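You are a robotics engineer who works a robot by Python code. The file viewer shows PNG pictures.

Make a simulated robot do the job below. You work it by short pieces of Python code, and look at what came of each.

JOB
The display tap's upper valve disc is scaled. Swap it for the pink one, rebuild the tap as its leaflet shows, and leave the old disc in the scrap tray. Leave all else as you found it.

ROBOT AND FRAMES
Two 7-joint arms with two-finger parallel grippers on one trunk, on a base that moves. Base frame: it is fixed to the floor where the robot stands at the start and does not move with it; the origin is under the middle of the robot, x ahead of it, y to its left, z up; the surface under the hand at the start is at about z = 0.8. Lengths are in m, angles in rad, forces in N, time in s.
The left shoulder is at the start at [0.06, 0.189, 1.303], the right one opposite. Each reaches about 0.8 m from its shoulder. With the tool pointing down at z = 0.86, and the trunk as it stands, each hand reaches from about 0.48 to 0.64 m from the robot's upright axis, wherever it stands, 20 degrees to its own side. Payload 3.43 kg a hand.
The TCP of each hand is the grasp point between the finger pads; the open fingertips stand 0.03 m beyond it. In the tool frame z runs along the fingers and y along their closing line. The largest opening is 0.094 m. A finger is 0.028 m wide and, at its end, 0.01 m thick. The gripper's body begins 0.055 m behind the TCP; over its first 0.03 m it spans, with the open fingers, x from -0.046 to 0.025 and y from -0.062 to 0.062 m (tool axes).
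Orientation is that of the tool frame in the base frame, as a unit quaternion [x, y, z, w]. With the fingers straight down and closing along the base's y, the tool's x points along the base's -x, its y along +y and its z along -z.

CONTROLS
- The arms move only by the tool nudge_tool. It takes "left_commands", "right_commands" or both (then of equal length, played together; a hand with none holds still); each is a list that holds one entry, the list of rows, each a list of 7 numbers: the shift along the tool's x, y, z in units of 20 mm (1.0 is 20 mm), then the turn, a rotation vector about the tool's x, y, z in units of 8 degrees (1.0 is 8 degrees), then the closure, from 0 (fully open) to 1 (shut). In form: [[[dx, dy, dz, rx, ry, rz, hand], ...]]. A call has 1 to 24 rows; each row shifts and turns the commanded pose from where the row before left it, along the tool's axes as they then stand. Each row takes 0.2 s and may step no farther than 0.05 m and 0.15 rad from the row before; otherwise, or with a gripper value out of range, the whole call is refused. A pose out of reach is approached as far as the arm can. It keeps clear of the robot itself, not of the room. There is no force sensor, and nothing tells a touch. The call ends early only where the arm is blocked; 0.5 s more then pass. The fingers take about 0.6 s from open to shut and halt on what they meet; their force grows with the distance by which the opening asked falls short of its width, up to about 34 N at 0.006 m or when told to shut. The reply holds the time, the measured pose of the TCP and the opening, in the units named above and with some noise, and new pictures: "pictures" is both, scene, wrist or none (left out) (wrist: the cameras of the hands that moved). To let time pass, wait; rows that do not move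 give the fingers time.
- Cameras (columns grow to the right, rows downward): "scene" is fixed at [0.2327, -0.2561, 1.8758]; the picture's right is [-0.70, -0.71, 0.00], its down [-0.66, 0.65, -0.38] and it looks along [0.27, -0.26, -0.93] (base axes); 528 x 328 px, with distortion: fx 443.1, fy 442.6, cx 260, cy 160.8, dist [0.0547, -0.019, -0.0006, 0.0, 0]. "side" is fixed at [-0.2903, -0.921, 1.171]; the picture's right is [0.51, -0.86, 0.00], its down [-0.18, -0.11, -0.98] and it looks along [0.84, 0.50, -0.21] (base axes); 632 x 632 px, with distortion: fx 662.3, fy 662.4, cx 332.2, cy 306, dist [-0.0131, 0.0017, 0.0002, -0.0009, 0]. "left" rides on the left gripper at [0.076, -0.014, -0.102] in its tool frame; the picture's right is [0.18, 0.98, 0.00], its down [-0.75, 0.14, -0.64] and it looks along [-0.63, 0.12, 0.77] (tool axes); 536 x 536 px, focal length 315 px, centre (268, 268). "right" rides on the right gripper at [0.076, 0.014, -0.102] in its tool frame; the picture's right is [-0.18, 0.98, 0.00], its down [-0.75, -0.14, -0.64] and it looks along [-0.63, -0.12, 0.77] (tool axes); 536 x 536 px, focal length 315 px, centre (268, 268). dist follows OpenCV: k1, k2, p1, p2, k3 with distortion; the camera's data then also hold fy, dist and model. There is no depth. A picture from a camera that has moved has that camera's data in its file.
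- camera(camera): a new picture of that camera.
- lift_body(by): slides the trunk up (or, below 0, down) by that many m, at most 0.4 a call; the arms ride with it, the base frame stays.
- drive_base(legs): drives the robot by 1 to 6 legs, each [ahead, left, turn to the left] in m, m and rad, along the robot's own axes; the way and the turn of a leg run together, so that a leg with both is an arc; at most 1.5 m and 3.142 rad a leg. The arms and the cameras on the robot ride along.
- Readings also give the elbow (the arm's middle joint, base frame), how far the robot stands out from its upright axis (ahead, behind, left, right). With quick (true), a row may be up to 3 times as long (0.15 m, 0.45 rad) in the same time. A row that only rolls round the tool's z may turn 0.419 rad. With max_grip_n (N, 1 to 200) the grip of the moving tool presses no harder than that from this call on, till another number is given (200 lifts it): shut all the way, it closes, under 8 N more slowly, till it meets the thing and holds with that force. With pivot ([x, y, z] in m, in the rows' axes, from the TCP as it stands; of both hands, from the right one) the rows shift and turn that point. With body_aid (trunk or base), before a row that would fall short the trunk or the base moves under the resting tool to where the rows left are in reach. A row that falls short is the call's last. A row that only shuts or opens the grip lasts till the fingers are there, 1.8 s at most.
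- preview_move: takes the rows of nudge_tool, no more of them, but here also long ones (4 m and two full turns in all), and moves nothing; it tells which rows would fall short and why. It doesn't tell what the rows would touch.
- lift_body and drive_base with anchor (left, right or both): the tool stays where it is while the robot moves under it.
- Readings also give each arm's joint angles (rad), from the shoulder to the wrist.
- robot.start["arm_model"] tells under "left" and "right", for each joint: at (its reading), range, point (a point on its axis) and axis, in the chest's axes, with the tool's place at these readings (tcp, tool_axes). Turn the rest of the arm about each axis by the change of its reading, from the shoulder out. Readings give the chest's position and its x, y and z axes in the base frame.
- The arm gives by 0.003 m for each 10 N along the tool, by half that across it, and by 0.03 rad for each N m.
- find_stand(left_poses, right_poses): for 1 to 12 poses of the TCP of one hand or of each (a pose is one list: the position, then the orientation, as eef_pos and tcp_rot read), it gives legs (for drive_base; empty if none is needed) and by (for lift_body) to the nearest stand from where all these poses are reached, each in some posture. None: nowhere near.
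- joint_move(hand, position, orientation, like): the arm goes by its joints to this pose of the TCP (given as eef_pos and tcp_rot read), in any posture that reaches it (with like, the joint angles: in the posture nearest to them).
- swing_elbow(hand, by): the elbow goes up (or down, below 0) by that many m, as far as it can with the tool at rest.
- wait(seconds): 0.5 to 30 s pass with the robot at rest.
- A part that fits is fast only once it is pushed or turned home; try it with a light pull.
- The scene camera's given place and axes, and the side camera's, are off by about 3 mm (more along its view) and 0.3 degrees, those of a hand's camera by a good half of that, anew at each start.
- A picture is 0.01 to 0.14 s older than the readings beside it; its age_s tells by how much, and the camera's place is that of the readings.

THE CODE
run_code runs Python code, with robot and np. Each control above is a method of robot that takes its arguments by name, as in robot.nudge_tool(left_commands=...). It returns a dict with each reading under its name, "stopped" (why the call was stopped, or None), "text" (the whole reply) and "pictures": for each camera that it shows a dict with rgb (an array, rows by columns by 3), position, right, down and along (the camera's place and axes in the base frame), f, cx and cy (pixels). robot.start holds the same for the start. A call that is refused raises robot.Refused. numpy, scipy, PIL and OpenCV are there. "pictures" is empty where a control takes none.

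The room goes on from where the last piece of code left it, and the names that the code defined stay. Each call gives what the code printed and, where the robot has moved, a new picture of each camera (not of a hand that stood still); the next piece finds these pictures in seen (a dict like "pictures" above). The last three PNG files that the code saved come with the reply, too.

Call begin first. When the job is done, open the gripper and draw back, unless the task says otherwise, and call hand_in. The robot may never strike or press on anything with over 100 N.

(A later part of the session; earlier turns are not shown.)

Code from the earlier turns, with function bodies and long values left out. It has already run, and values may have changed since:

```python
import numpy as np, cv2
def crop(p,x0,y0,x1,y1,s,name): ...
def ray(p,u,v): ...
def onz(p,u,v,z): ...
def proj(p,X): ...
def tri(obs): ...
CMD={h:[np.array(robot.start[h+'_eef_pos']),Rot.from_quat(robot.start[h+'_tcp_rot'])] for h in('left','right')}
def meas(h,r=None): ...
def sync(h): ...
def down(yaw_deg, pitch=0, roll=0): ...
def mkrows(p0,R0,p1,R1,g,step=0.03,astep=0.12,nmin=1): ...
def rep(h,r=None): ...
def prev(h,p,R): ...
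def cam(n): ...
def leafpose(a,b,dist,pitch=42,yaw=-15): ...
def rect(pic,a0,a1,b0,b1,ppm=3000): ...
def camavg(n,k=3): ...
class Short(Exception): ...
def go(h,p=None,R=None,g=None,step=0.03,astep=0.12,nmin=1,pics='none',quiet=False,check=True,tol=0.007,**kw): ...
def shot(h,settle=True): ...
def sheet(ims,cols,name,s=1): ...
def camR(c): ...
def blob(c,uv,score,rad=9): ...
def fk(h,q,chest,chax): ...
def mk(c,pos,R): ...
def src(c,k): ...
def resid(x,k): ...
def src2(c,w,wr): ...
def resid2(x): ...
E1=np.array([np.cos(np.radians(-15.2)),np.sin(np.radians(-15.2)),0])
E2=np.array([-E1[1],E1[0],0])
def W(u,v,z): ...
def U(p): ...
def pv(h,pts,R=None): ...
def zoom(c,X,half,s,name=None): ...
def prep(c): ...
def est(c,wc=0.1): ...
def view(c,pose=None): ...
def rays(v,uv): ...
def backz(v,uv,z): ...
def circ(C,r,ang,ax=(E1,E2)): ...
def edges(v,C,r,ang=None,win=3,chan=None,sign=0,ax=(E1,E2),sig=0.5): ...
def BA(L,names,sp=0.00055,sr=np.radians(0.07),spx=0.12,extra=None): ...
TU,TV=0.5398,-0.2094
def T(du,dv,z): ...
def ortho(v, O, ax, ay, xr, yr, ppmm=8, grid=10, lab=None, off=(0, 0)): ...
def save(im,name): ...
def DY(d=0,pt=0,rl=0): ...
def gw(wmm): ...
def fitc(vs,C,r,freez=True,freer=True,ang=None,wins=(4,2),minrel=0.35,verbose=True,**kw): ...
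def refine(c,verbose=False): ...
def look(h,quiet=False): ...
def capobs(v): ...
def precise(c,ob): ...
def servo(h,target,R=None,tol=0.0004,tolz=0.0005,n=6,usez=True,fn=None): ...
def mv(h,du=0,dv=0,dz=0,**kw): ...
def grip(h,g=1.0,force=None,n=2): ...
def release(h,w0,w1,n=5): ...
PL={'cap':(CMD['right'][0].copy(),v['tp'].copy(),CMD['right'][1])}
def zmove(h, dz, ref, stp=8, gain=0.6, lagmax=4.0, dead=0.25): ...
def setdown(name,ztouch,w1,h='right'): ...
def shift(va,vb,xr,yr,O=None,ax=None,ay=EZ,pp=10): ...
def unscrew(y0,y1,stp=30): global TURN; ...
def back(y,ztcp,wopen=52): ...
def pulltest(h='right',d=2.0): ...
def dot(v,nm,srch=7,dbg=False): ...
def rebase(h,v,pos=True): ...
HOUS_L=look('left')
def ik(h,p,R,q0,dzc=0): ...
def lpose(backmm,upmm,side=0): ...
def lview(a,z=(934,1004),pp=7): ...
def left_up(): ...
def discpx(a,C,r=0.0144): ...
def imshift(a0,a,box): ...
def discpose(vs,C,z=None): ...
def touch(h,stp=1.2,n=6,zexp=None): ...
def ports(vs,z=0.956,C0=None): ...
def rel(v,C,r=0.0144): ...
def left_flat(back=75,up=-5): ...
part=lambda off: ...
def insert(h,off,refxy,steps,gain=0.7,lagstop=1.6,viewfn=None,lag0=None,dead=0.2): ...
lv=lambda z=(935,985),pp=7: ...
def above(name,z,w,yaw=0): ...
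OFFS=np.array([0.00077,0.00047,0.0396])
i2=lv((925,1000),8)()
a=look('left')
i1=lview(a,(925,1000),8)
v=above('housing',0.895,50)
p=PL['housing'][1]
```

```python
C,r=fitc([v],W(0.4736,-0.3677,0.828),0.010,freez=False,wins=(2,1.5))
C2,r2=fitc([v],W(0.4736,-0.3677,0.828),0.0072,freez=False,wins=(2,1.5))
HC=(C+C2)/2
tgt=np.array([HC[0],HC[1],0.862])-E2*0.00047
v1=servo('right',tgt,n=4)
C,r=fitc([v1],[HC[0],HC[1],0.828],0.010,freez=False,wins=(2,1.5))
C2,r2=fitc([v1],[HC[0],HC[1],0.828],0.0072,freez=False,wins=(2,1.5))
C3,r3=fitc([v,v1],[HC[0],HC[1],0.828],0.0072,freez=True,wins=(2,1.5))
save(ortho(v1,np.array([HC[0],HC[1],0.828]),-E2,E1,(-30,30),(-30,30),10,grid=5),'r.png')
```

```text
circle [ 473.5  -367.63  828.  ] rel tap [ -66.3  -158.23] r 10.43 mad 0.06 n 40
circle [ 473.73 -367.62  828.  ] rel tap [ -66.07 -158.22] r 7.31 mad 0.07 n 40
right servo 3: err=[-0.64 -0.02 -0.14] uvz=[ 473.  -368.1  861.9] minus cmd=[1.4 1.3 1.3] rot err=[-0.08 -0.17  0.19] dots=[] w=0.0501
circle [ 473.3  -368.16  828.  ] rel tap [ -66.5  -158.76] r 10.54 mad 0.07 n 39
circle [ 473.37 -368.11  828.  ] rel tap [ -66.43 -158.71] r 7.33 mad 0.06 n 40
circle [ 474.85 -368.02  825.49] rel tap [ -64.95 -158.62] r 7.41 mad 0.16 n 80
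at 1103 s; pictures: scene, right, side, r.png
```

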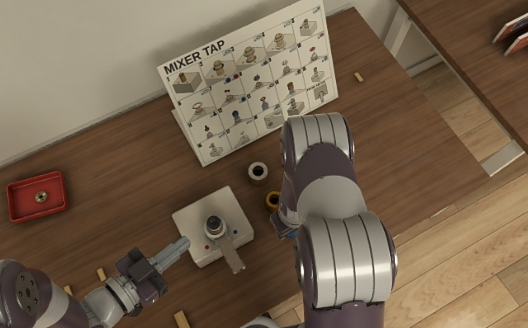

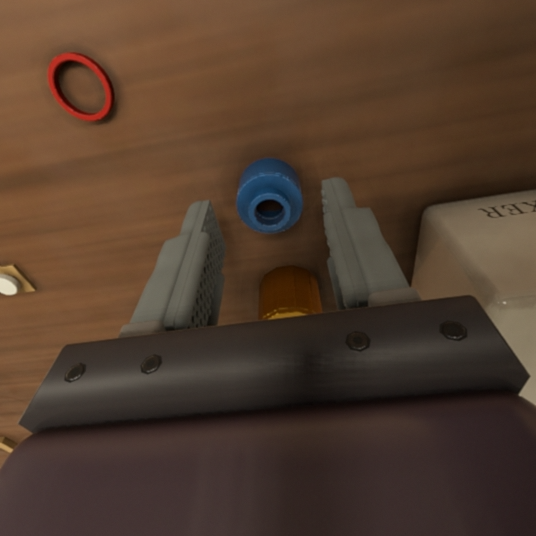

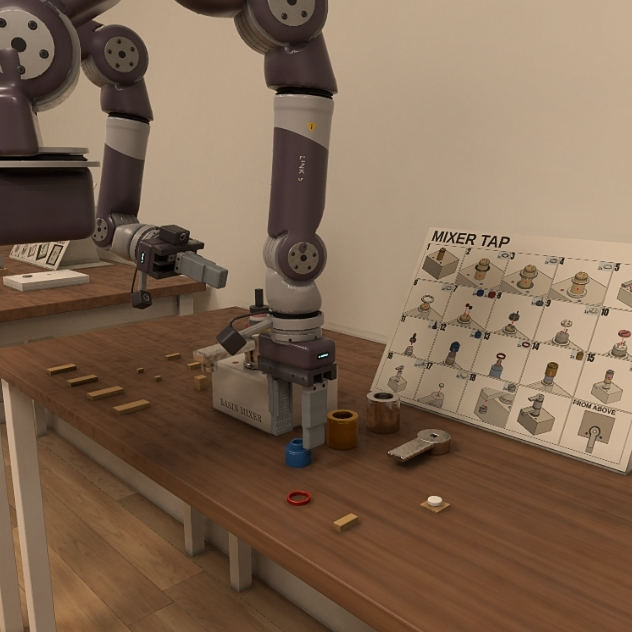

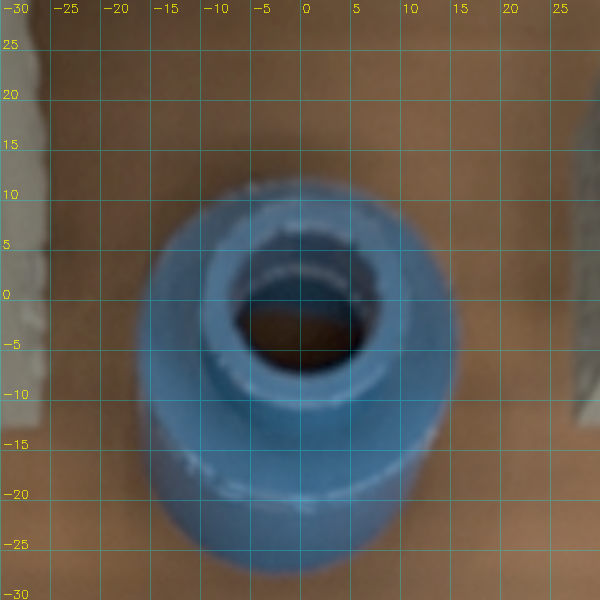

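```python
tgt=W(0.4734,-0.3681-0.00047,0.8385)
v1=servo('right',tgt,n=5)
print(grip('right',1.0,25,6)); v2=look('right')
C,r=fitc([v2],[HC[0],HC[1],0.828],0.0073,freez=False,wins=(2,1.5))
print('off',v2['tR'].inv().apply(C-v2['tp'])*1000)
mv('right',0,0,12,step=0.004); v3=look('right')
offn=v2['tR'].inv().apply(C-v2['tp'])
Cn=v3['tp']+v3['tR'].apply(offn)
C,r=fitc([v3],Cn,0.0073,freez=False,wins=(2,1.5)); print('off',v3['tR'].inv().apply(C-v3['tp'])*1000)
save(ortho(v3,Cn,-E2,E1,(-30,30),(-30,30),10,grid=5),'r.png')
```

```text
right servo 4: err=[0.21 0.04 0.38] uvz=[ 473.6 -368.5  838.9] minus cmd=[1.6 2.  0.7] rot err=[-0.09 -0.18  0.24] dots=[] w=0.0501
0.0331
right: uvz=[ 473.7 -369.8  838.3] rel tap=[ -66.09 -160.4 ] minus cmd=[1.7 0.7 0. ] rot err=[0.12 0.09 0.19] dots=[] w=0.0331
circle [ 473.66 -369.33  828.  ] rel tap [ -66.14 -159.93] r 7.34 mad 0.08 n 40
off [ 0.0348  0.4514 10.2669]
right: uvz=[ 473.1 -367.9  849.7] rel tap=[ -66.73 -158.49] minus cmd=[ 1.   2.6 -0.5] rot err=[0.12 0.09 0.2 ] dots=[] w=0.0331
circle [ 473.01 -367.4   839.45] rel tap [ -66.79 -158.  ] r 7.37 mad 0.08 n 40
off [ 0.0505  0.4671 10.267 ]
at 1112 s; pictures: scene, right, side, r.png
```

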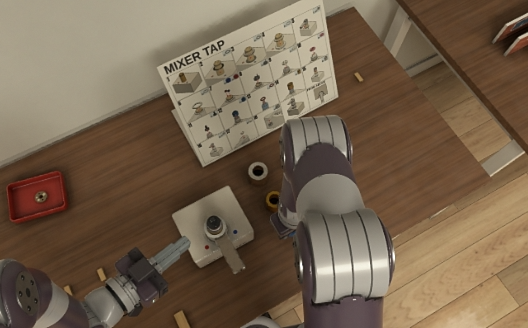

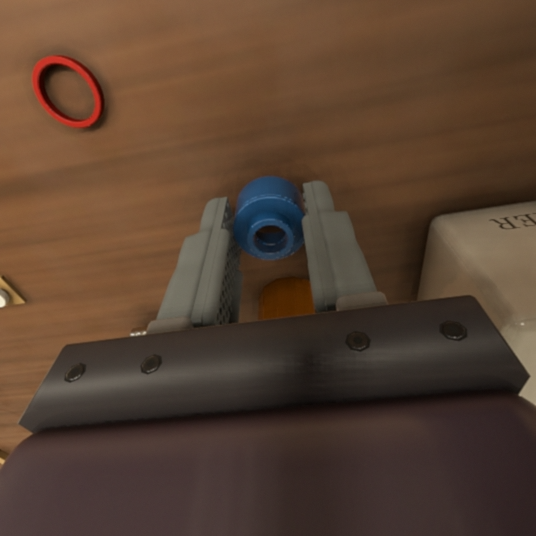

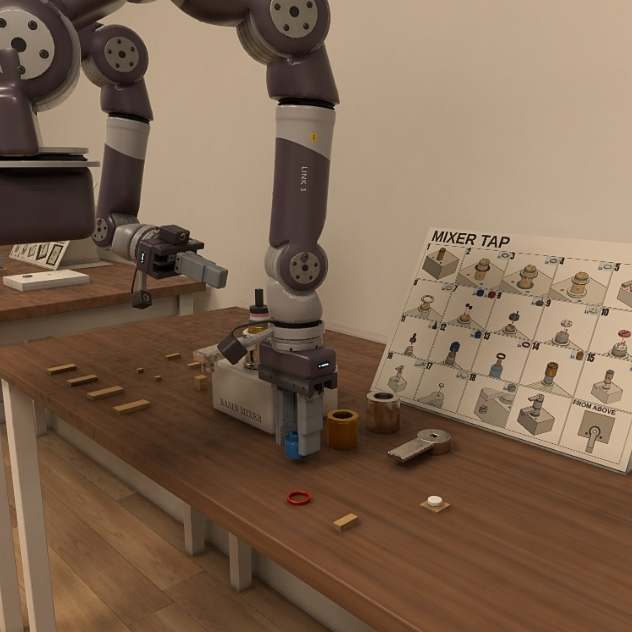

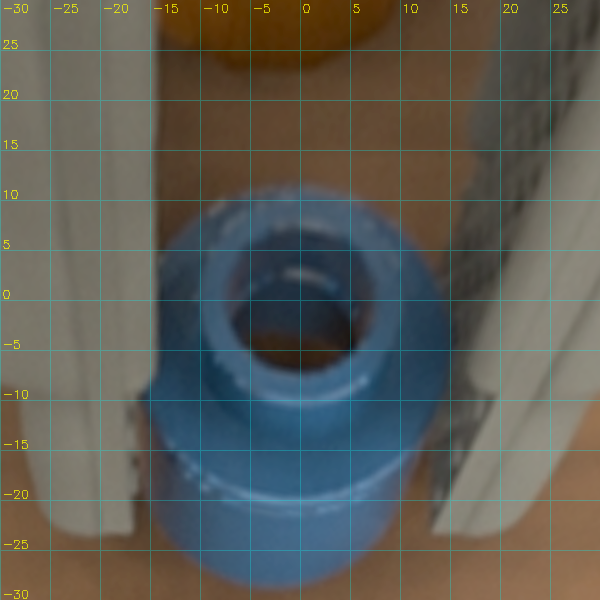

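```python
OFFH=np.array([0.00005,0.00047,0.0385])
go('right',[CMD['right'][0][0],CMD['right'][0][1],1.055],quiet=True)
go('right',T(0,-0.06,1.055),DY(105),quiet=True)
go('right',T(0,0,1.055),quiet=True)
REFH=T(-0.0003,-0.0003,0)
v=servo('right',T(-0.0003,-0.0003,1.003),fn=part(OFFH),n=5)
a=look('left'); save(lview(a,(940,1035),7),'l.png')
```

```text
right servo 4: err=[ 0.06  0.06 -0.48] uvz=[ 540.  -209.5 1041. ] minus cmd=[1.2 2.  0.7] rot err=[ 0.03  0.05 -0.14] dots=['b'] w=0.0331
left: uvz=[ 514.  -118.7 1011.6] rel tap=[-25.77  90.74] minus cmd=[-1.6 -0.8  1.5] rot err=[ 0.14 -0.25  0.02] dots=[] w=0.0003
at 1124 s; pictures: scene, right, side, l.png
```

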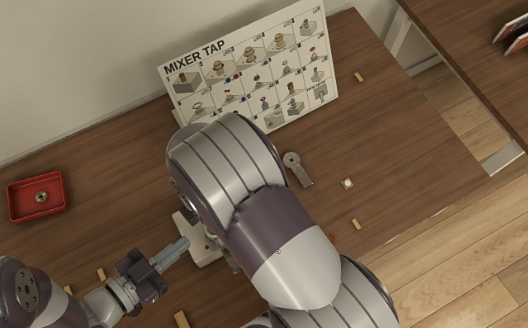

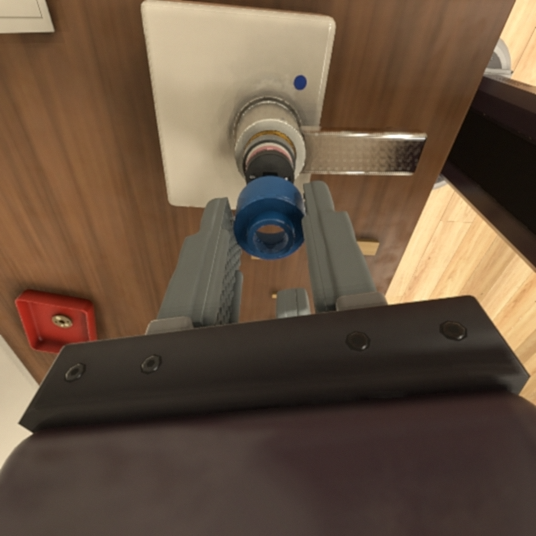

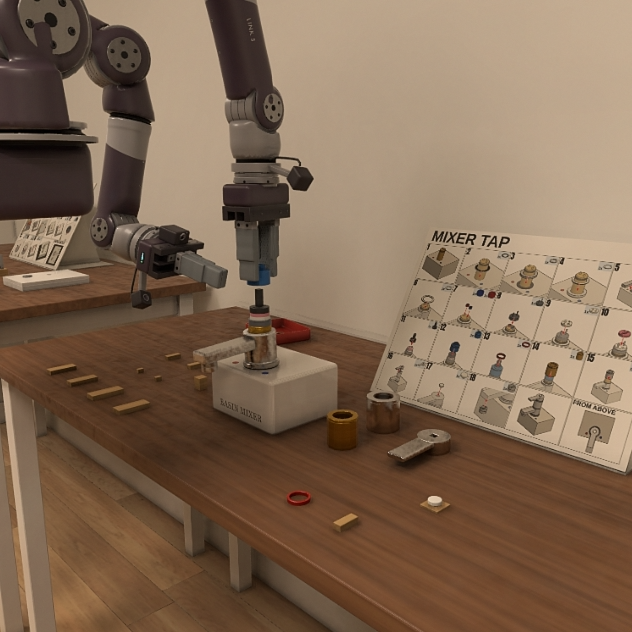

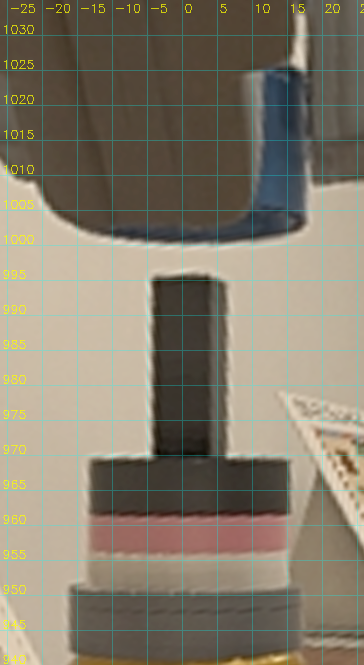

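```python
v,ims=insert('right',OFFH,REFH,[8,7,6,4,3,2.5],lag0=0.7,lagstop=1.8,dead=0.3)
a=look('left'); save(lview(a,(935,1000),10),'l.png')
C,r=fitc([v],T(0,0,0.961),0.0143,freez=False,freer=False,ang=np.radians(np.arange(0,360,6)),wins=(1.5,1)) if False else (None,None)
save(ortho(v,T(0,0,0.961),W(np.cos(np.radians(15)),np.sin(np.radians(15)),0),W(-np.sin(np.radians(15)),np.cos(np.radians(15)),0),(-25,25),(-35,20),12,grid=5),'r.png')
```

```text
part z=995.0 tcp z=1033.5 off=[0.16 1.29] minus cmd=[1.2 3.2 1.2] rot=[ 0.03  0.01 -0.15] ['b'] w=0.0331
  part z=986.9 tcp z=1025.4 off=[-0.3 -0.5] minus cmd=[ 0.8  2.3 -0. ] rot=[ 0.03  0.02 -0.1 ] ['b'] w=0.0331
  part z=981.4 tcp z=1019.9 off=[-0.66  0.97] minus cmd=[0.3 3.4 0.5] rot=[ 0.02  0.08 -0.11] ['b'] w=0.0331
  part z=977.8 tcp z=1016.3 off=[-0.27 -0.12] minus cmd=[0.2 3.  1. ] rot=[ 0.01  0.05 -0.17] ['b'] w=0.0331
  part z=974.8 tcp z=1013.3 off=[-0.95 -1.22] minus cmd=[-0.5  1.9  1. ] rot=[ 0.04  0.08 -0.12] ['b'] w=0.0331
  part z=972.5 tcp z=1011.0 off=[-0.21 -0.52] minus cmd=[-0.4  1.8  1.2] rot=[-0.    0.1  -0.12] ['b'] w=0.0331
left: uvz=[ 514.  -118.7 1011.6] rel tap=[-25.77  90.74] minus cmd=[-1.6 -0.8  1.5] rot err=[ 0.14 -0.25  0.02] dots=[] w=0.0003
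at 1133 s; pictures: scene, right, side, l.png, r.png
```

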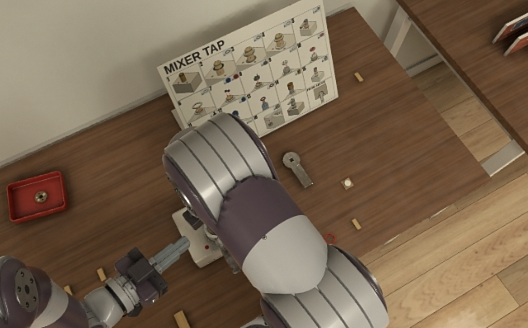

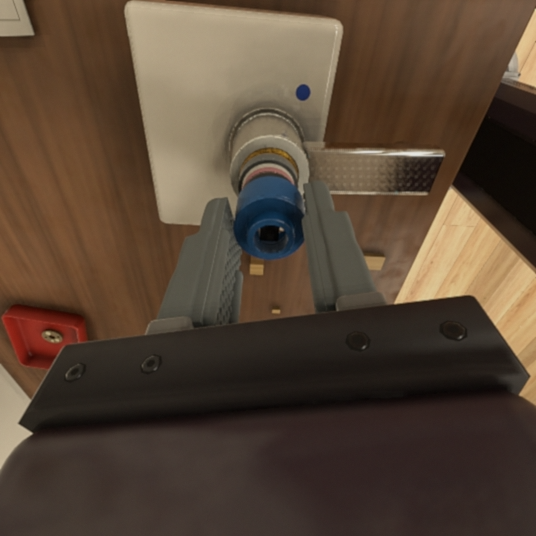

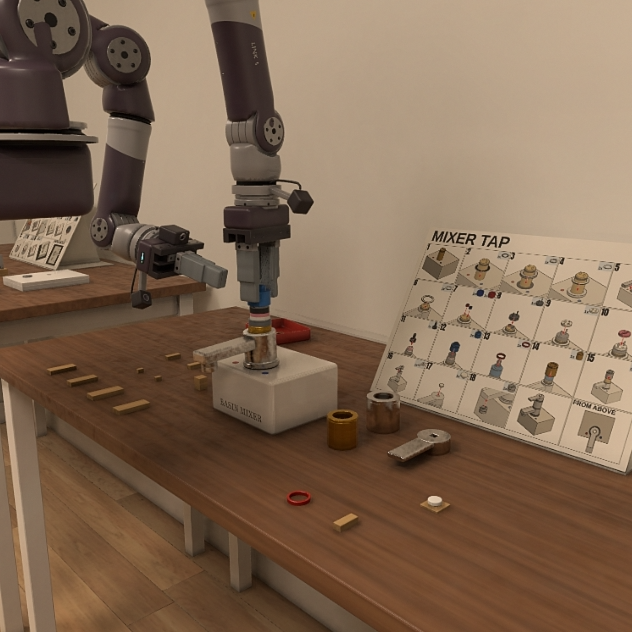

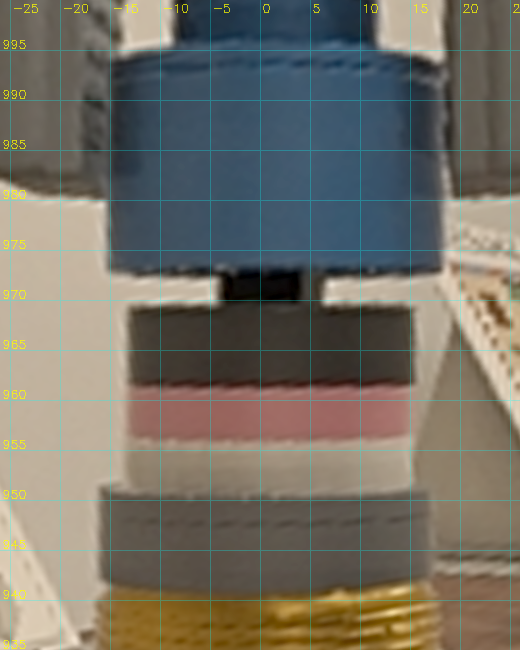

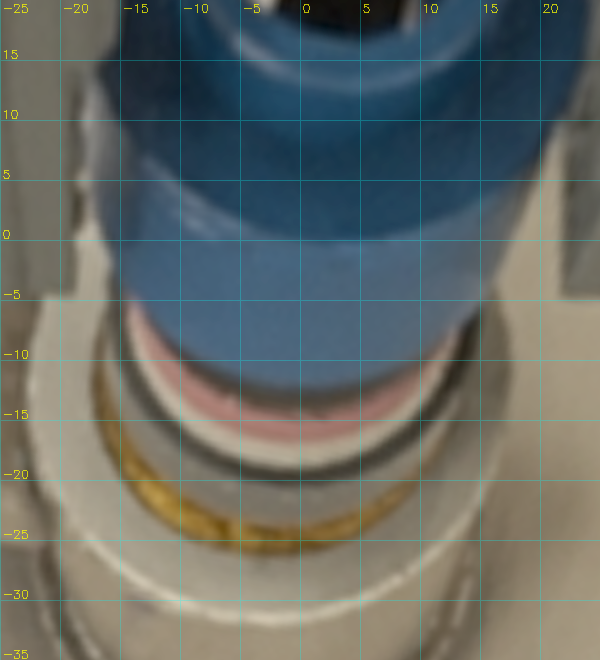

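```python
def arcs(yaw,half=55,n=30): return np.radians(np.linspace(180+yaw-half,180+yaw+half,n))
an=arcs(105-8)
zb=part(OFFH)(v)[2]
Ch,_=fitc([v],T(-0.0005,-0.0008,zb),0.0165,freez=False,freer=False,ang=an,wins=(1.5,1),chan=[1,0,-1],sign=1)
Cp,_=fitc([v],T(-0.0003,-0.0003,0.961),0.0143,freez=False,freer=False,ang=an,wins=(1.5,1),chan=[1,-0.5,-0.5],sign=1)
Cw,_=fitc([v],T(-0.0003,-0.0003,0.956),0.0143,freez=False,freer=False,ang=an,wins=(1.5,1),chan=[0,1,0],sign=1)
Cg,_=fitc([v],T(-0.0003,-0.0003,0.951),0.0143,freez=False,freer=False,ang=an,wins=(1.5,1),chan=[0,1,0],sign=-1)
print(U(part(OFFH)(v))*1000-[TU*1000,TV*1000,0])
```

```text
circle [ 539.41 -210.36  972.52] rel tap [-0.39 -0.96] r 16.5 mad 0.08 n 29
circle [ 539.96 -209.63  961.  ] rel tap [ 0.16 -0.23] r 14.3 mad 0.08 n 23
circle [ 540.03 -210.    956.  ] rel tap [ 0.23 -0.6 ] r 14.3 mad 0.01 n 30
circle [ 540.21 -210.09  951.  ] rel tap [ 0.41 -0.69] r 14.3 mad 0.04 n 30
[ -0.5105  -0.8168 972.522 ]
at 1133 s; pictures: none, as the robot has not moved
```

```python
REFH=T(-0.0001,-0.0003,0)
v=servo('right',T(-0.0001,-0.0003,0.9708),fn=part(OFFH),tol=0.00035,tolz=0.0007,n=6)
v,ims=insert('right',OFFH,REFH,[2,2,2,2.5,2.5],lag0=0.9,lagstop=1.3,dead=0.3,viewfn=lv((935,985),7))
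sheet(ims,3,'l.png')
```

```text
right servo 1: err=[-0.18  0.26  0.18] uvz=[ 540.  -209.3 1009.5] minus cmd=[-0.6  2.   1.3] rot err=[ 0.02  0.07 -0.15] dots=['b'] w=0.0331
  part z=969.2 tcp z=1007.7 off=[0.36 1.44] minus cmd=[-0.1  3.2  1.6] rot=[ 0.01  0.03 -0.12] ['b'] w=0.0331
  part z=967.9 tcp z=1006.4 off=[0.1  0.55] minus cmd=[-0.1  3.4  2.3] rot=[-0.05  0.04 -0.12] ['b'] w=0.0331
  contact
at 1138 s; pictures: scene, right, side, l.png
```

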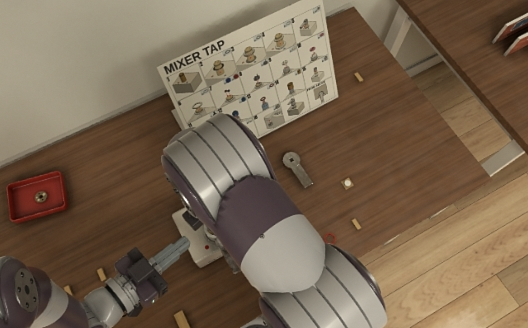

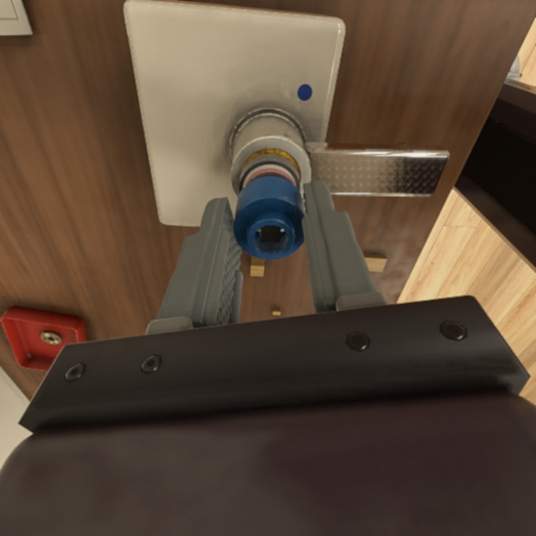

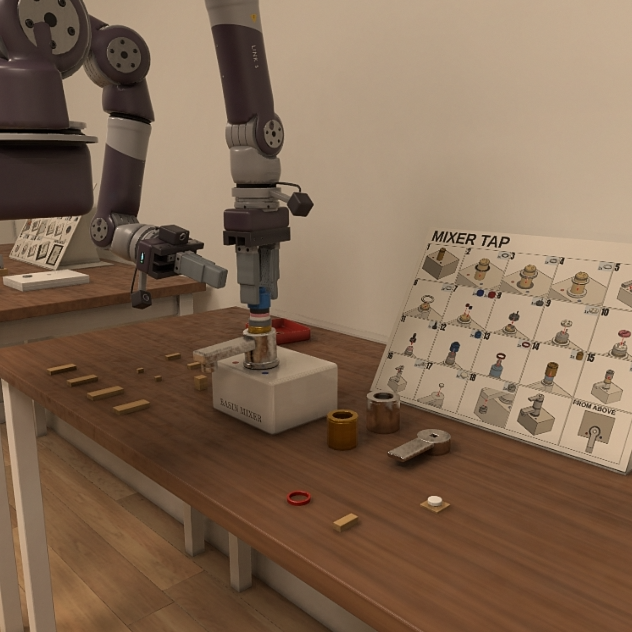

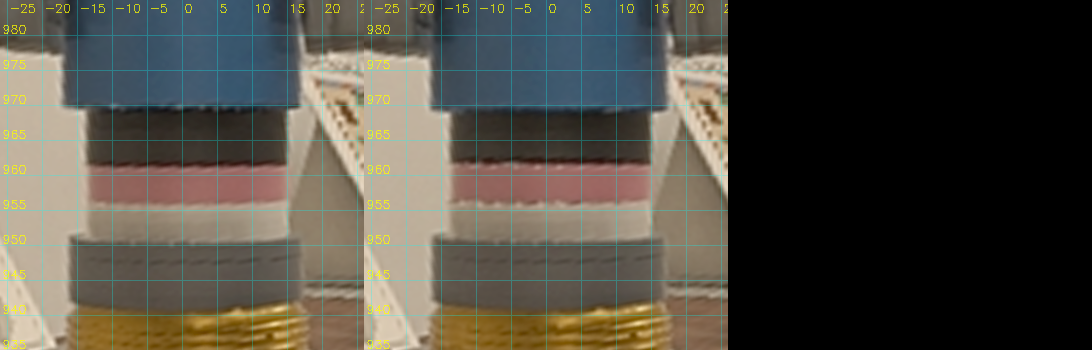

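```python
def hcheck(v,zb=None):
    zb=part(OFFH)(v)[2] if zb is None else zb
    p=part(OFFH)(v)
    Ch,_=fitc([v],[p[0],p[1],zb],0.0165,freez=False,freer=False,ang=an,wins=(1.5,1),chan=[1,0,-1],sign=1,verbose=False)
    Cw,_=fitc([v],T(0,-0.0005,0.956),0.0143,freez=False,freer=False,ang=an,wins=(1.5,1),chan=[0,1,0],sign=1,verbose=False)
    Cg,_=fitc([v],T(0,-0.0005,0.951),0.0143,freez=False,freer=False,ang=an,wins=(1.5,1),chan=[0,1,0],sign=-1,verbose=False)
    print('housing-model',np.round(U(Ch-p)[:2]*1000,2),'housing-pink',np.round(U(Ch-Cw)[:2]*1000,2),'housing-white',np.round(U(Ch-Cg)[:2]*1000,2),'zb',round(zb*1000,1))
hcheck(v)
mv('right',0,0,2.5,step=0.003); v=look('right'); hcheck(v)
print(U(part(OFFH)(v))*1000-[TU*1000,TV*1000,0])
a=look('left'); save(lview(a,(935,1000),10),'l.png')
```

```text
housing-model [ 0.09 -0.22] housing-pink [-0.1   0.95] housing-white [-0.25  0.96] zb 967.9
right: uvz=[ 540.2 -208.7 1007.6] rel tap=[0.44 0.69] minus cmd=[-0.1  3.6  0.9] rot err=[ 0.02  0.03 -0.11] dots=['b'] w=0.0331
housing-model [ 0.03 -0.16] housing-pink [-0.05  1.14] housing-white [-0.23  1.28] zb 969.1
[ -0.0184   0.532  969.0588]
left: uvz=[ 514.  -118.7 1011.6] rel tap=[-25.78  90.74] minus cmd=[-1.6 -0.8  1.5] rot err=[ 0.16 -0.22  0.04] dots=[] w=0.0003
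at 1140 s; pictures: scene, side, l.png
```

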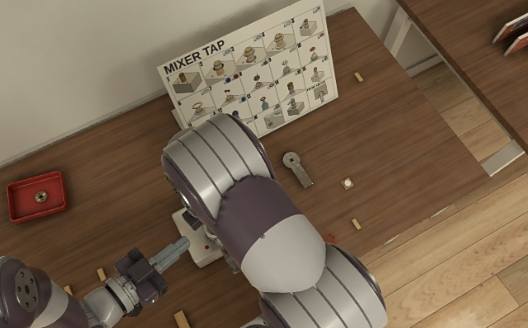

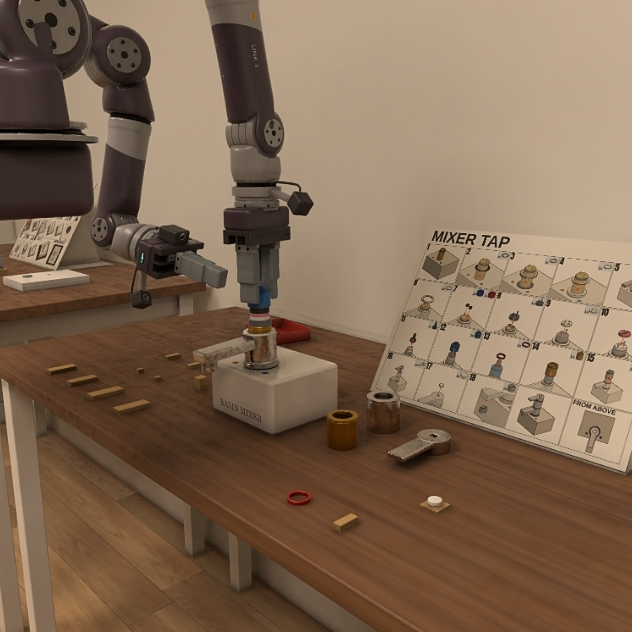

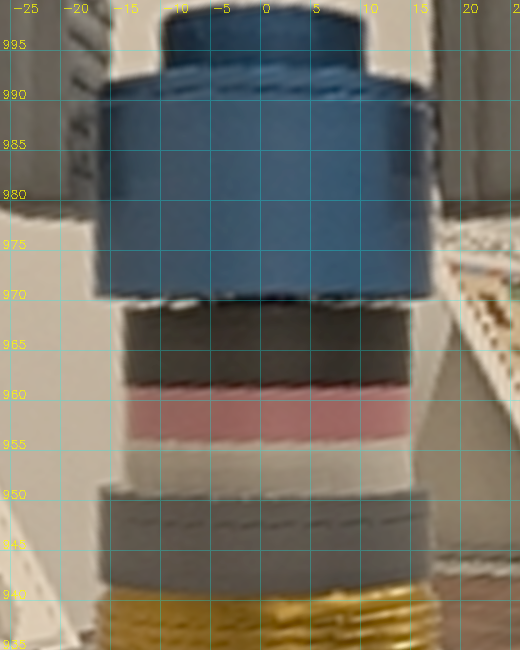

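```python
mv('right',-0.3,-1.3,0,step=0.002); v=look('right'); hcheck(v)
ims=[lv((935,985),7)()]
mv('right',0,0,-1.5,step=0.002); v=look('right'); hcheck(v); ims.append(lv((935,985),7)())
sheet(ims,2,'l.png')
```

```text
right: uvz=[ 540.4 -210.8 1008.2] rel tap=[ 0.62 -1.35] minus cmd=[0.3 2.9 1.6] rot err=[ 0.03  0.05 -0.07] dots=['b'] w=0.0331
housing-model [-0.02 -0.  ] housing-pink [ 0.02 -0.83] housing-white [-0.14 -0.7 ] zb 969.7
right: uvz=[ 540.6 -210.4 1007.4] rel tap=[ 0.75 -0.98] minus cmd=[0.5 3.2 2.2] rot err=[ 0.05  0.09 -0.13] dots=['b'] w=0.0331
housing-model [-0.02  0.01] housing-pink [ 0.09 -0.53] housing-white [-0.08 -0.36] zb 968.9
at 1143 s; pictures: scene, side, l.png
```

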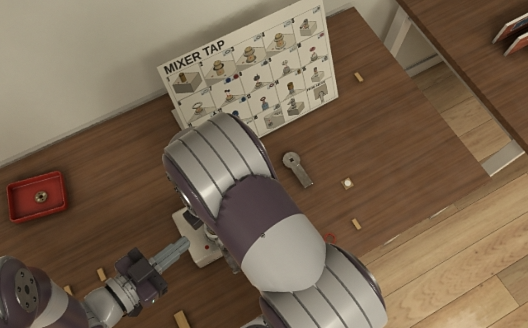

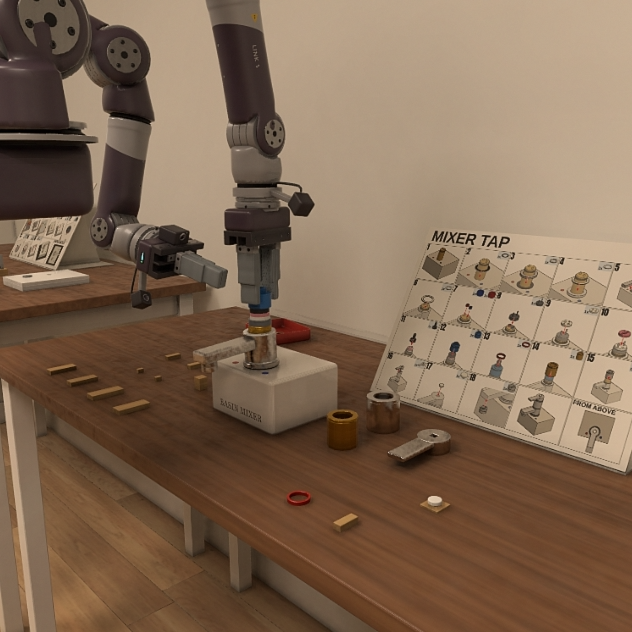

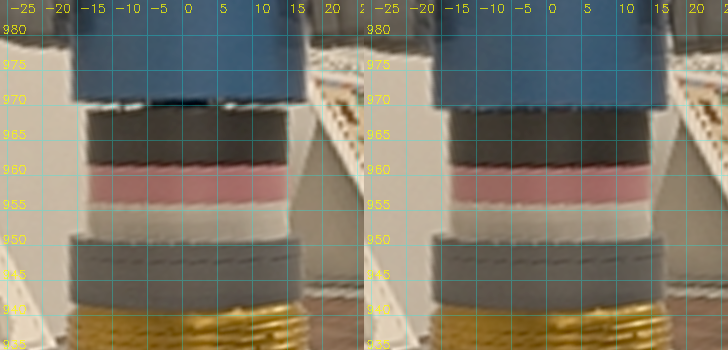

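```python
mv('right',0,0.4,-1.5,step=0.002); v=look('right'); hcheck(v)
a=look('left'); save(lview(a,(935,1000),10),'l.png')
```

```text
right: uvz=[ 540.6 -210.4 1006.7] rel tap=[ 0.82 -1.01] minus cmd=[0.5 2.8 3.1] rot err=[ 0.13  0.02 -0.13] dots=['b'] w=0.0331
housing-model [-0.   0.1] housing-pink [ 0.14 -0.27] housing-white [-0.03 -0.12] zb 968.2
left: uvz=[ 514.1 -118.7 1011.5] rel tap=[-25.65  90.74] minus cmd=[-1.5 -0.8  1.4] rot err=[ 0.18 -0.29  0.07] dots=[] w=0.0003
at 1144 s; pictures: scene, side, l.png
```

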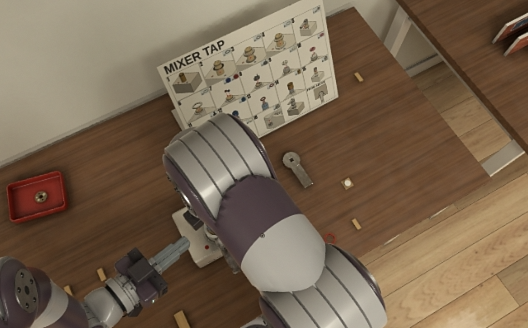

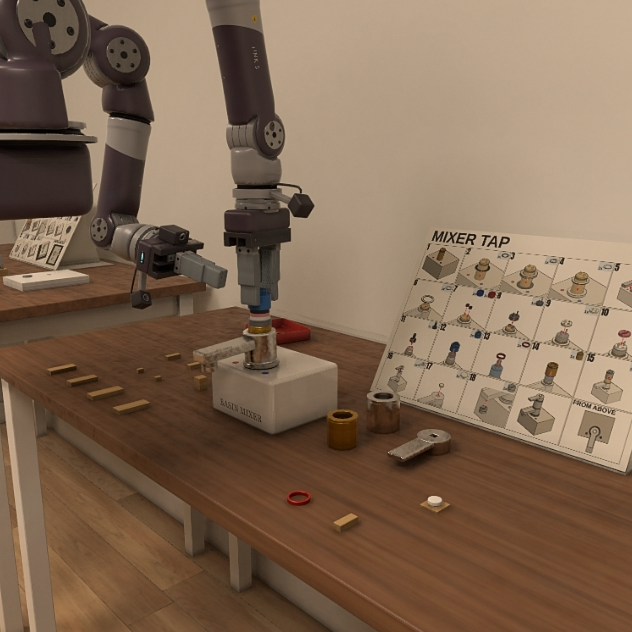

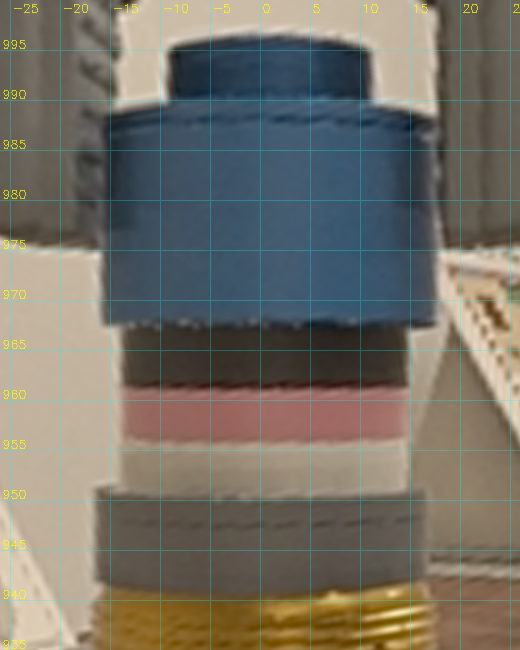

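```python
v=look('right')
REFH=T(0.0000,-0.0006,0)
v,ims=insert('right',OFFH,REFH,[2,2,2,2,2,2],lag0=1.2,lagstop=1.6,dead=0.35,gain=0.5,viewfn=lv((935,985),7))
sheet(ims,3,'l.png')
```

```text
right: uvz=[ 539.8 -210.8 1003.2] rel tap=[-0.03 -1.4 ] minus cmd=[-0.3  2.4 -0.4] rot err=[ 0.01  0.02 -0.06] dots=['b'] w=0.0331
  part z=963.6 tcp z=1002.1 off=[ 0.   -0.67] minus cmd=[0.2 2.2 0.5] rot=[ 0.    0.09 -0.13] ['b'] w=0.0331
  part z=961.0 tcp z=999.5 off=[ 0.23 -0.25] minus cmd=[ 0.4  2.3 -0.1] rot=[ 0.02  0.05 -0.1 ] ['b'] w=0.0331
  part z=959.3 tcp z=997.8 off=[0.31 0.04] minus cmd=[0.5 2.6 0.2] rot=[ 0.02  0.01 -0.12] ['b'] w=0.0331
  part z=956.8 tcp z=995.3 off=[-0.06 -0.4 ] minus cmd=[ 0.1  2.1 -0.3] rot=[ 0.02  0.05 -0.12] ['b'] w=0.0331
  part z=955.5 tcp z=994.0 off=[-0.25 -1.05] minus cmd=[-0.1  1.3  0.4] rot=[ 0.01  0.04 -0.16] ['b'] w=0.0331
  part z=953.4 tcp z=991.9 off=[0.23 0.14] minus cmd=[0.4 1.9 0.3] rot=[ 0.02  0.01 -0.15] ['b'] w=0.0331
at 1154 s; pictures: scene, right, side, l.png
```

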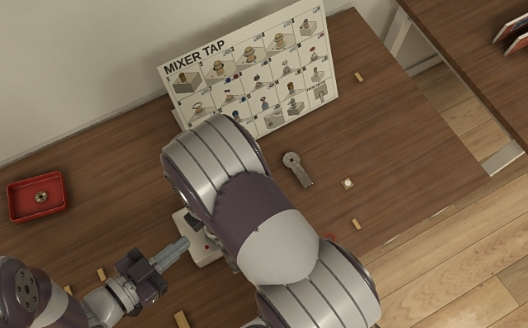

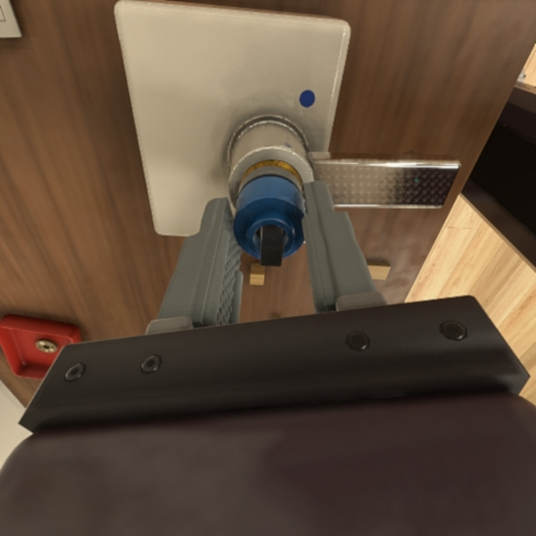

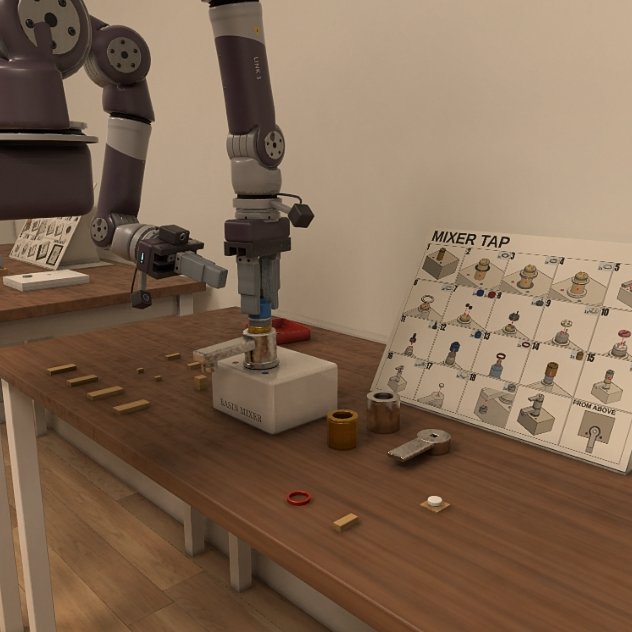

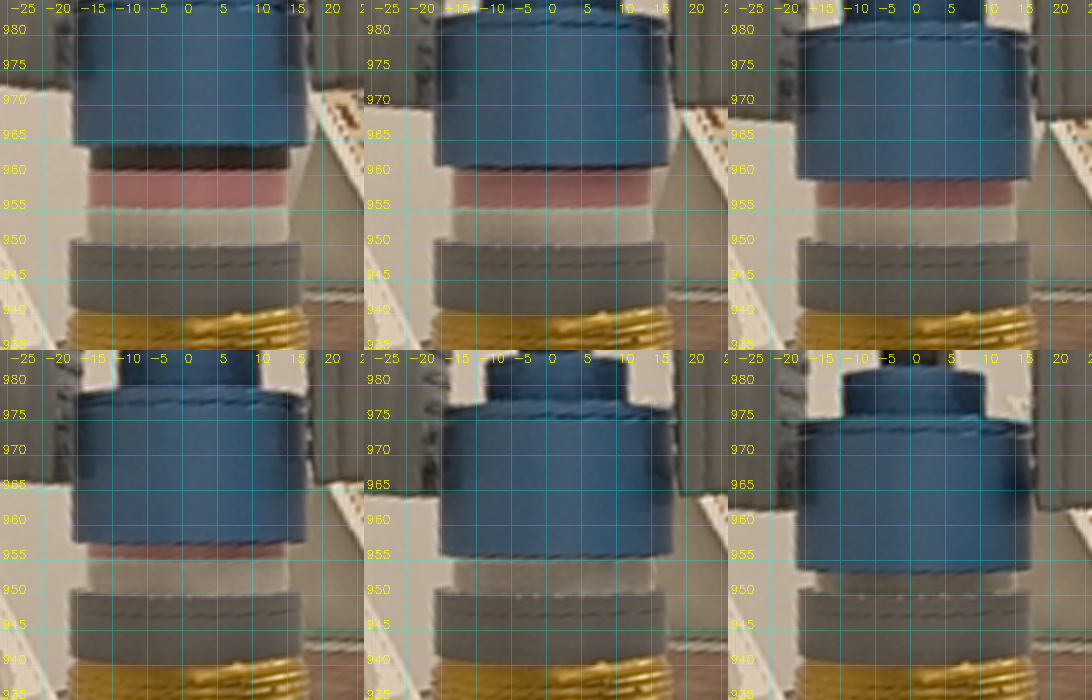

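```python
v,ims=insert('right',OFFH,REFH,[1.5,1.5,1.5,1.5,1.5],lag0=0.2,lagstop=3.6,dead=0.5,gain=0.4,viewfn=lv((935,985),7))
sheet(ims,3,'l.png')
```

```text
part z=951.2 tcp z=989.7 off=[-0.11 -0.32] minus cmd=[ 0.1  1.5 -0.5] rot=[ 0.03  0.03 -0.12] ['b'] w=0.0331
  part z=950.5 tcp z=989.0 off=[ 0.06 -0.03] minus cmd=[0.3 1.8 0.4] rot=[ 0.01  0.07 -0.13] ['b'] w=0.0331
  part z=950.4 tcp z=988.9 off=[ 0.35 -0.02] minus cmd=[0.6 1.9 1.8] rot=[-0.09  0.06 -0.11] ['b'] w=0.0336
  part z=950.6 tcp z=989.1 off=[0.45 0.02] minus cmd=[0.7 1.9 3.5] rot=[-0.08  0.07 -0.1 ] ['b'] w=0.0336
  part z=950.2 tcp z=988.7 off=[0.56 0.18] minus cmd=[0.8 2.  4.6] rot=[-0.03  0.07 -0.16] ['b'] w=0.0336
  contact
at 1162 s; pictures: scene, side, l.png
```

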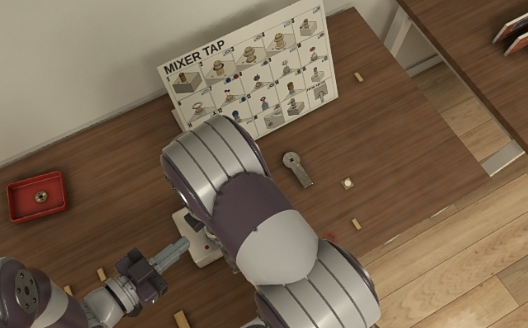

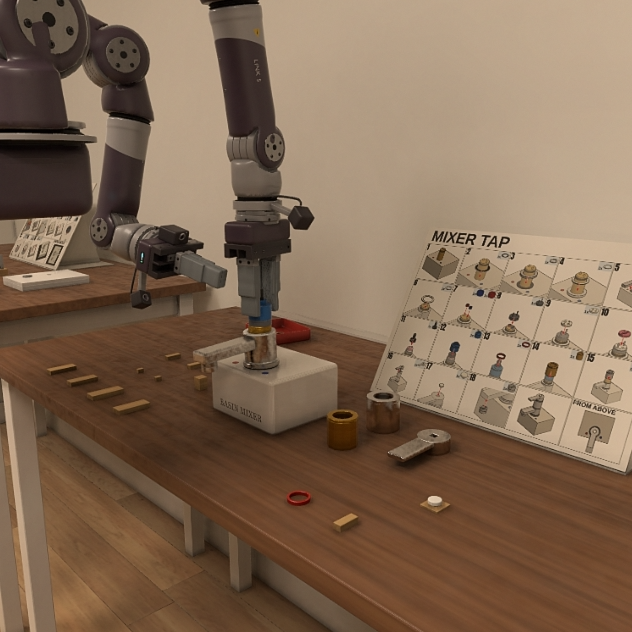

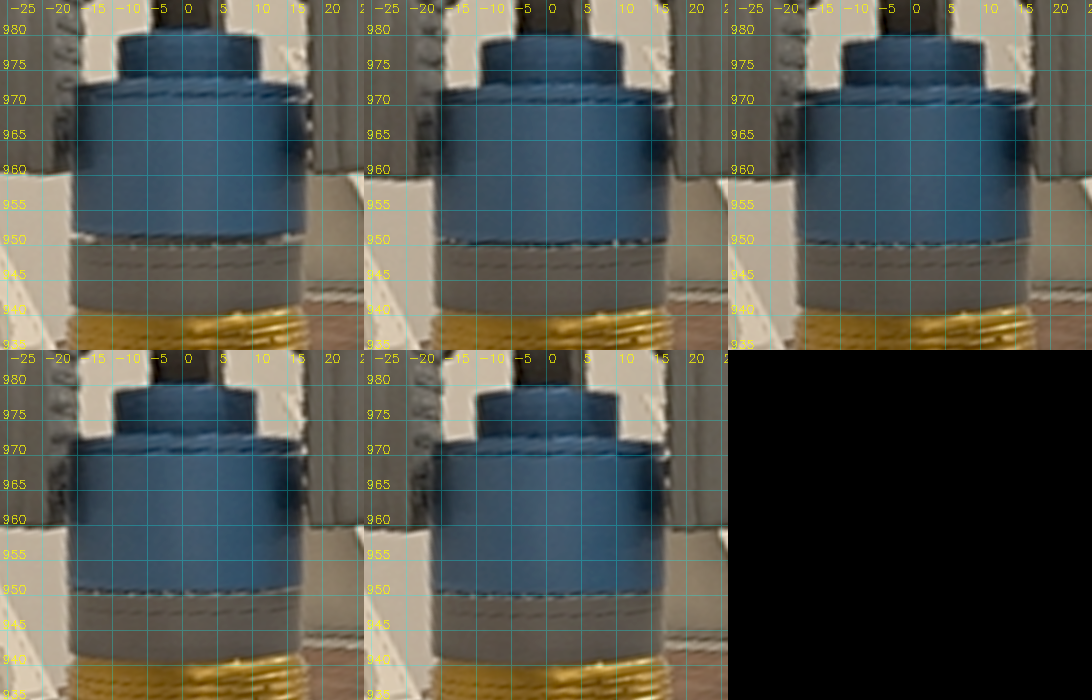

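```python
mv('right',-0.2,0,-1.5,step=0.002); v=look('right'); ims=[lv((930,985),9)()]
mv('right',0,0,5.6,step=0.003); v=look('right'); ims.append(lv((930,985),9)())
mv('right',0,0,1.6,step=0.002); v=look('right'); ims.append(lv((930,985),9)())
sheet(ims,3,'l.png')
```

```text
right t=1162.1 pos=[ 0.4671 -0.3451  0.9898] err_mm=[1.6 0.7 7.2] err_deg=[ 0.08  0.08 -0.09] w=0.0335 stop=None
Traceback (most recent call last):
  File "code122", line 1, in <module>
    mv('right',-0.2,0,-1.5,step=0.002); v=look('right'); ims=[lv((930,985),9)()]
    ~~^^^^^^^^^^^^^^^^^^^^^^^^^^^^^^^^
  File "code30", line 12, in mv
    kw.setdefault('quiet',True); return go(h,CMD[h][0]+W(du,dv,dz)*1e-3,**kw)
                                        ~~^^^^^^^^^^^^^^^^^^^^^^^^^^^^^^^^^^^
  File "code6", line 22, in go
    rep(h); raise Short('off target '+r['text'])
            ^^^^^^^^^^^^^^^^^^^^^^^^^^^^^^^^^^^^
Short: off target time_s: 1162.1
left_eef_pos: [0.4653, -0.2495, 1.0103]
left_tcp_rot: [0.564, 0.558, -0.431, 0.431]
left_gripper_width: 0.0003
left_joint angles: [-0.194, 0.885, 0.901, 1.552, -1.082, -1.398, -0.185]
left_elbow: [0.4829, -0.0595, 1.3361]
right_eef_pos: [0.4671, -0.3451, 0.9898]
right_tcp_rot: [-0.704, 0.71, 0.001, 0.0]
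right_gripper_width: 0.0335
right_joint angles: [-0.138, 0.529, 0.75, 1.676, 0.007, 0.185, -1.689]
right_elbow: [0.3823, -0.3352, 1.4527]
right joints allow a turn about the tool's z of: [4.712, -1.222]
trunk travel left (down, up): [-0.876, 0.114]
robot x, y, heading: [0.1324, -0.1088, -0.258]
stands out: [0.437, 0.263, 0.266, 0.263]
chest position: [0.134, -0.1084, 1.3034]
chest axes: [[0.9662, -0.2577, -0.0004], [0.2577, 0.9662, -0.0002], [0.0004, 0.0001, 1.0]]
at 1162 s; pictures: scene, side
```

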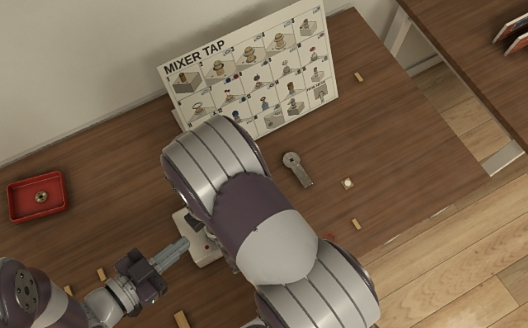

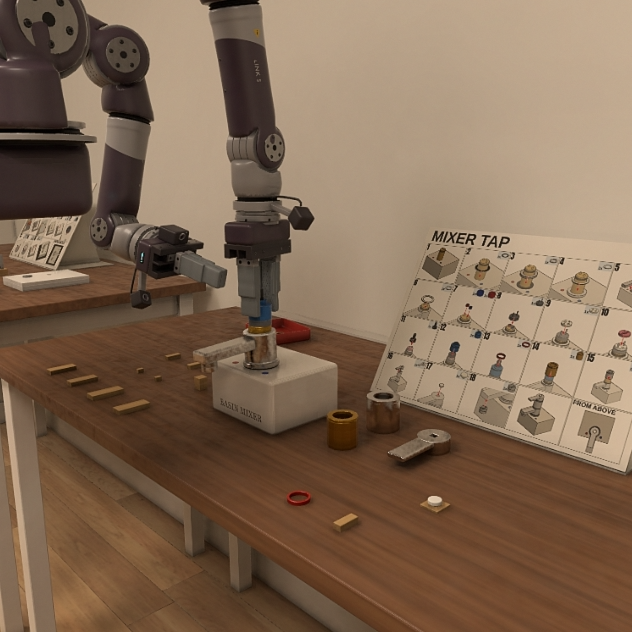

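```python
v=look('right'); ims=[lv((930,985),9)()]
mv('right',0,0,5.6,step=0.003); v=look('right'); ims.append(lv((930,985),9)())
mv('right',0,0,1.8,step=0.002); v=look('right'); ims.append(lv((930,985),9)())
sheet(ims,3,'l.png')
```

```text
right: uvz=[ 540.9 -209.7  988.3] rel tap=[ 1.06 -0.32] minus cmd=[1.  1.9 5.7] rot err=[ 0.04 -0.01 -0.15] dots=['b'] w=0.0333
right: uvz=[ 541.1 -209.5  989.3] rel tap=[ 1.29 -0.11] minus cmd=[1.2 2.1 1.1] rot err=[ 0.04  0.03 -0.14] dots=['b'] w=0.0333
right: uvz=[ 540.8 -209.7  991.5] rel tap=[ 0.98 -0.3 ] minus cmd=[0.9 1.9 1.5] rot err=[ 0.01  0.04 -0.15] dots=['b'] w=0.0333
at 1166 s; pictures: scene, side, l.png
```

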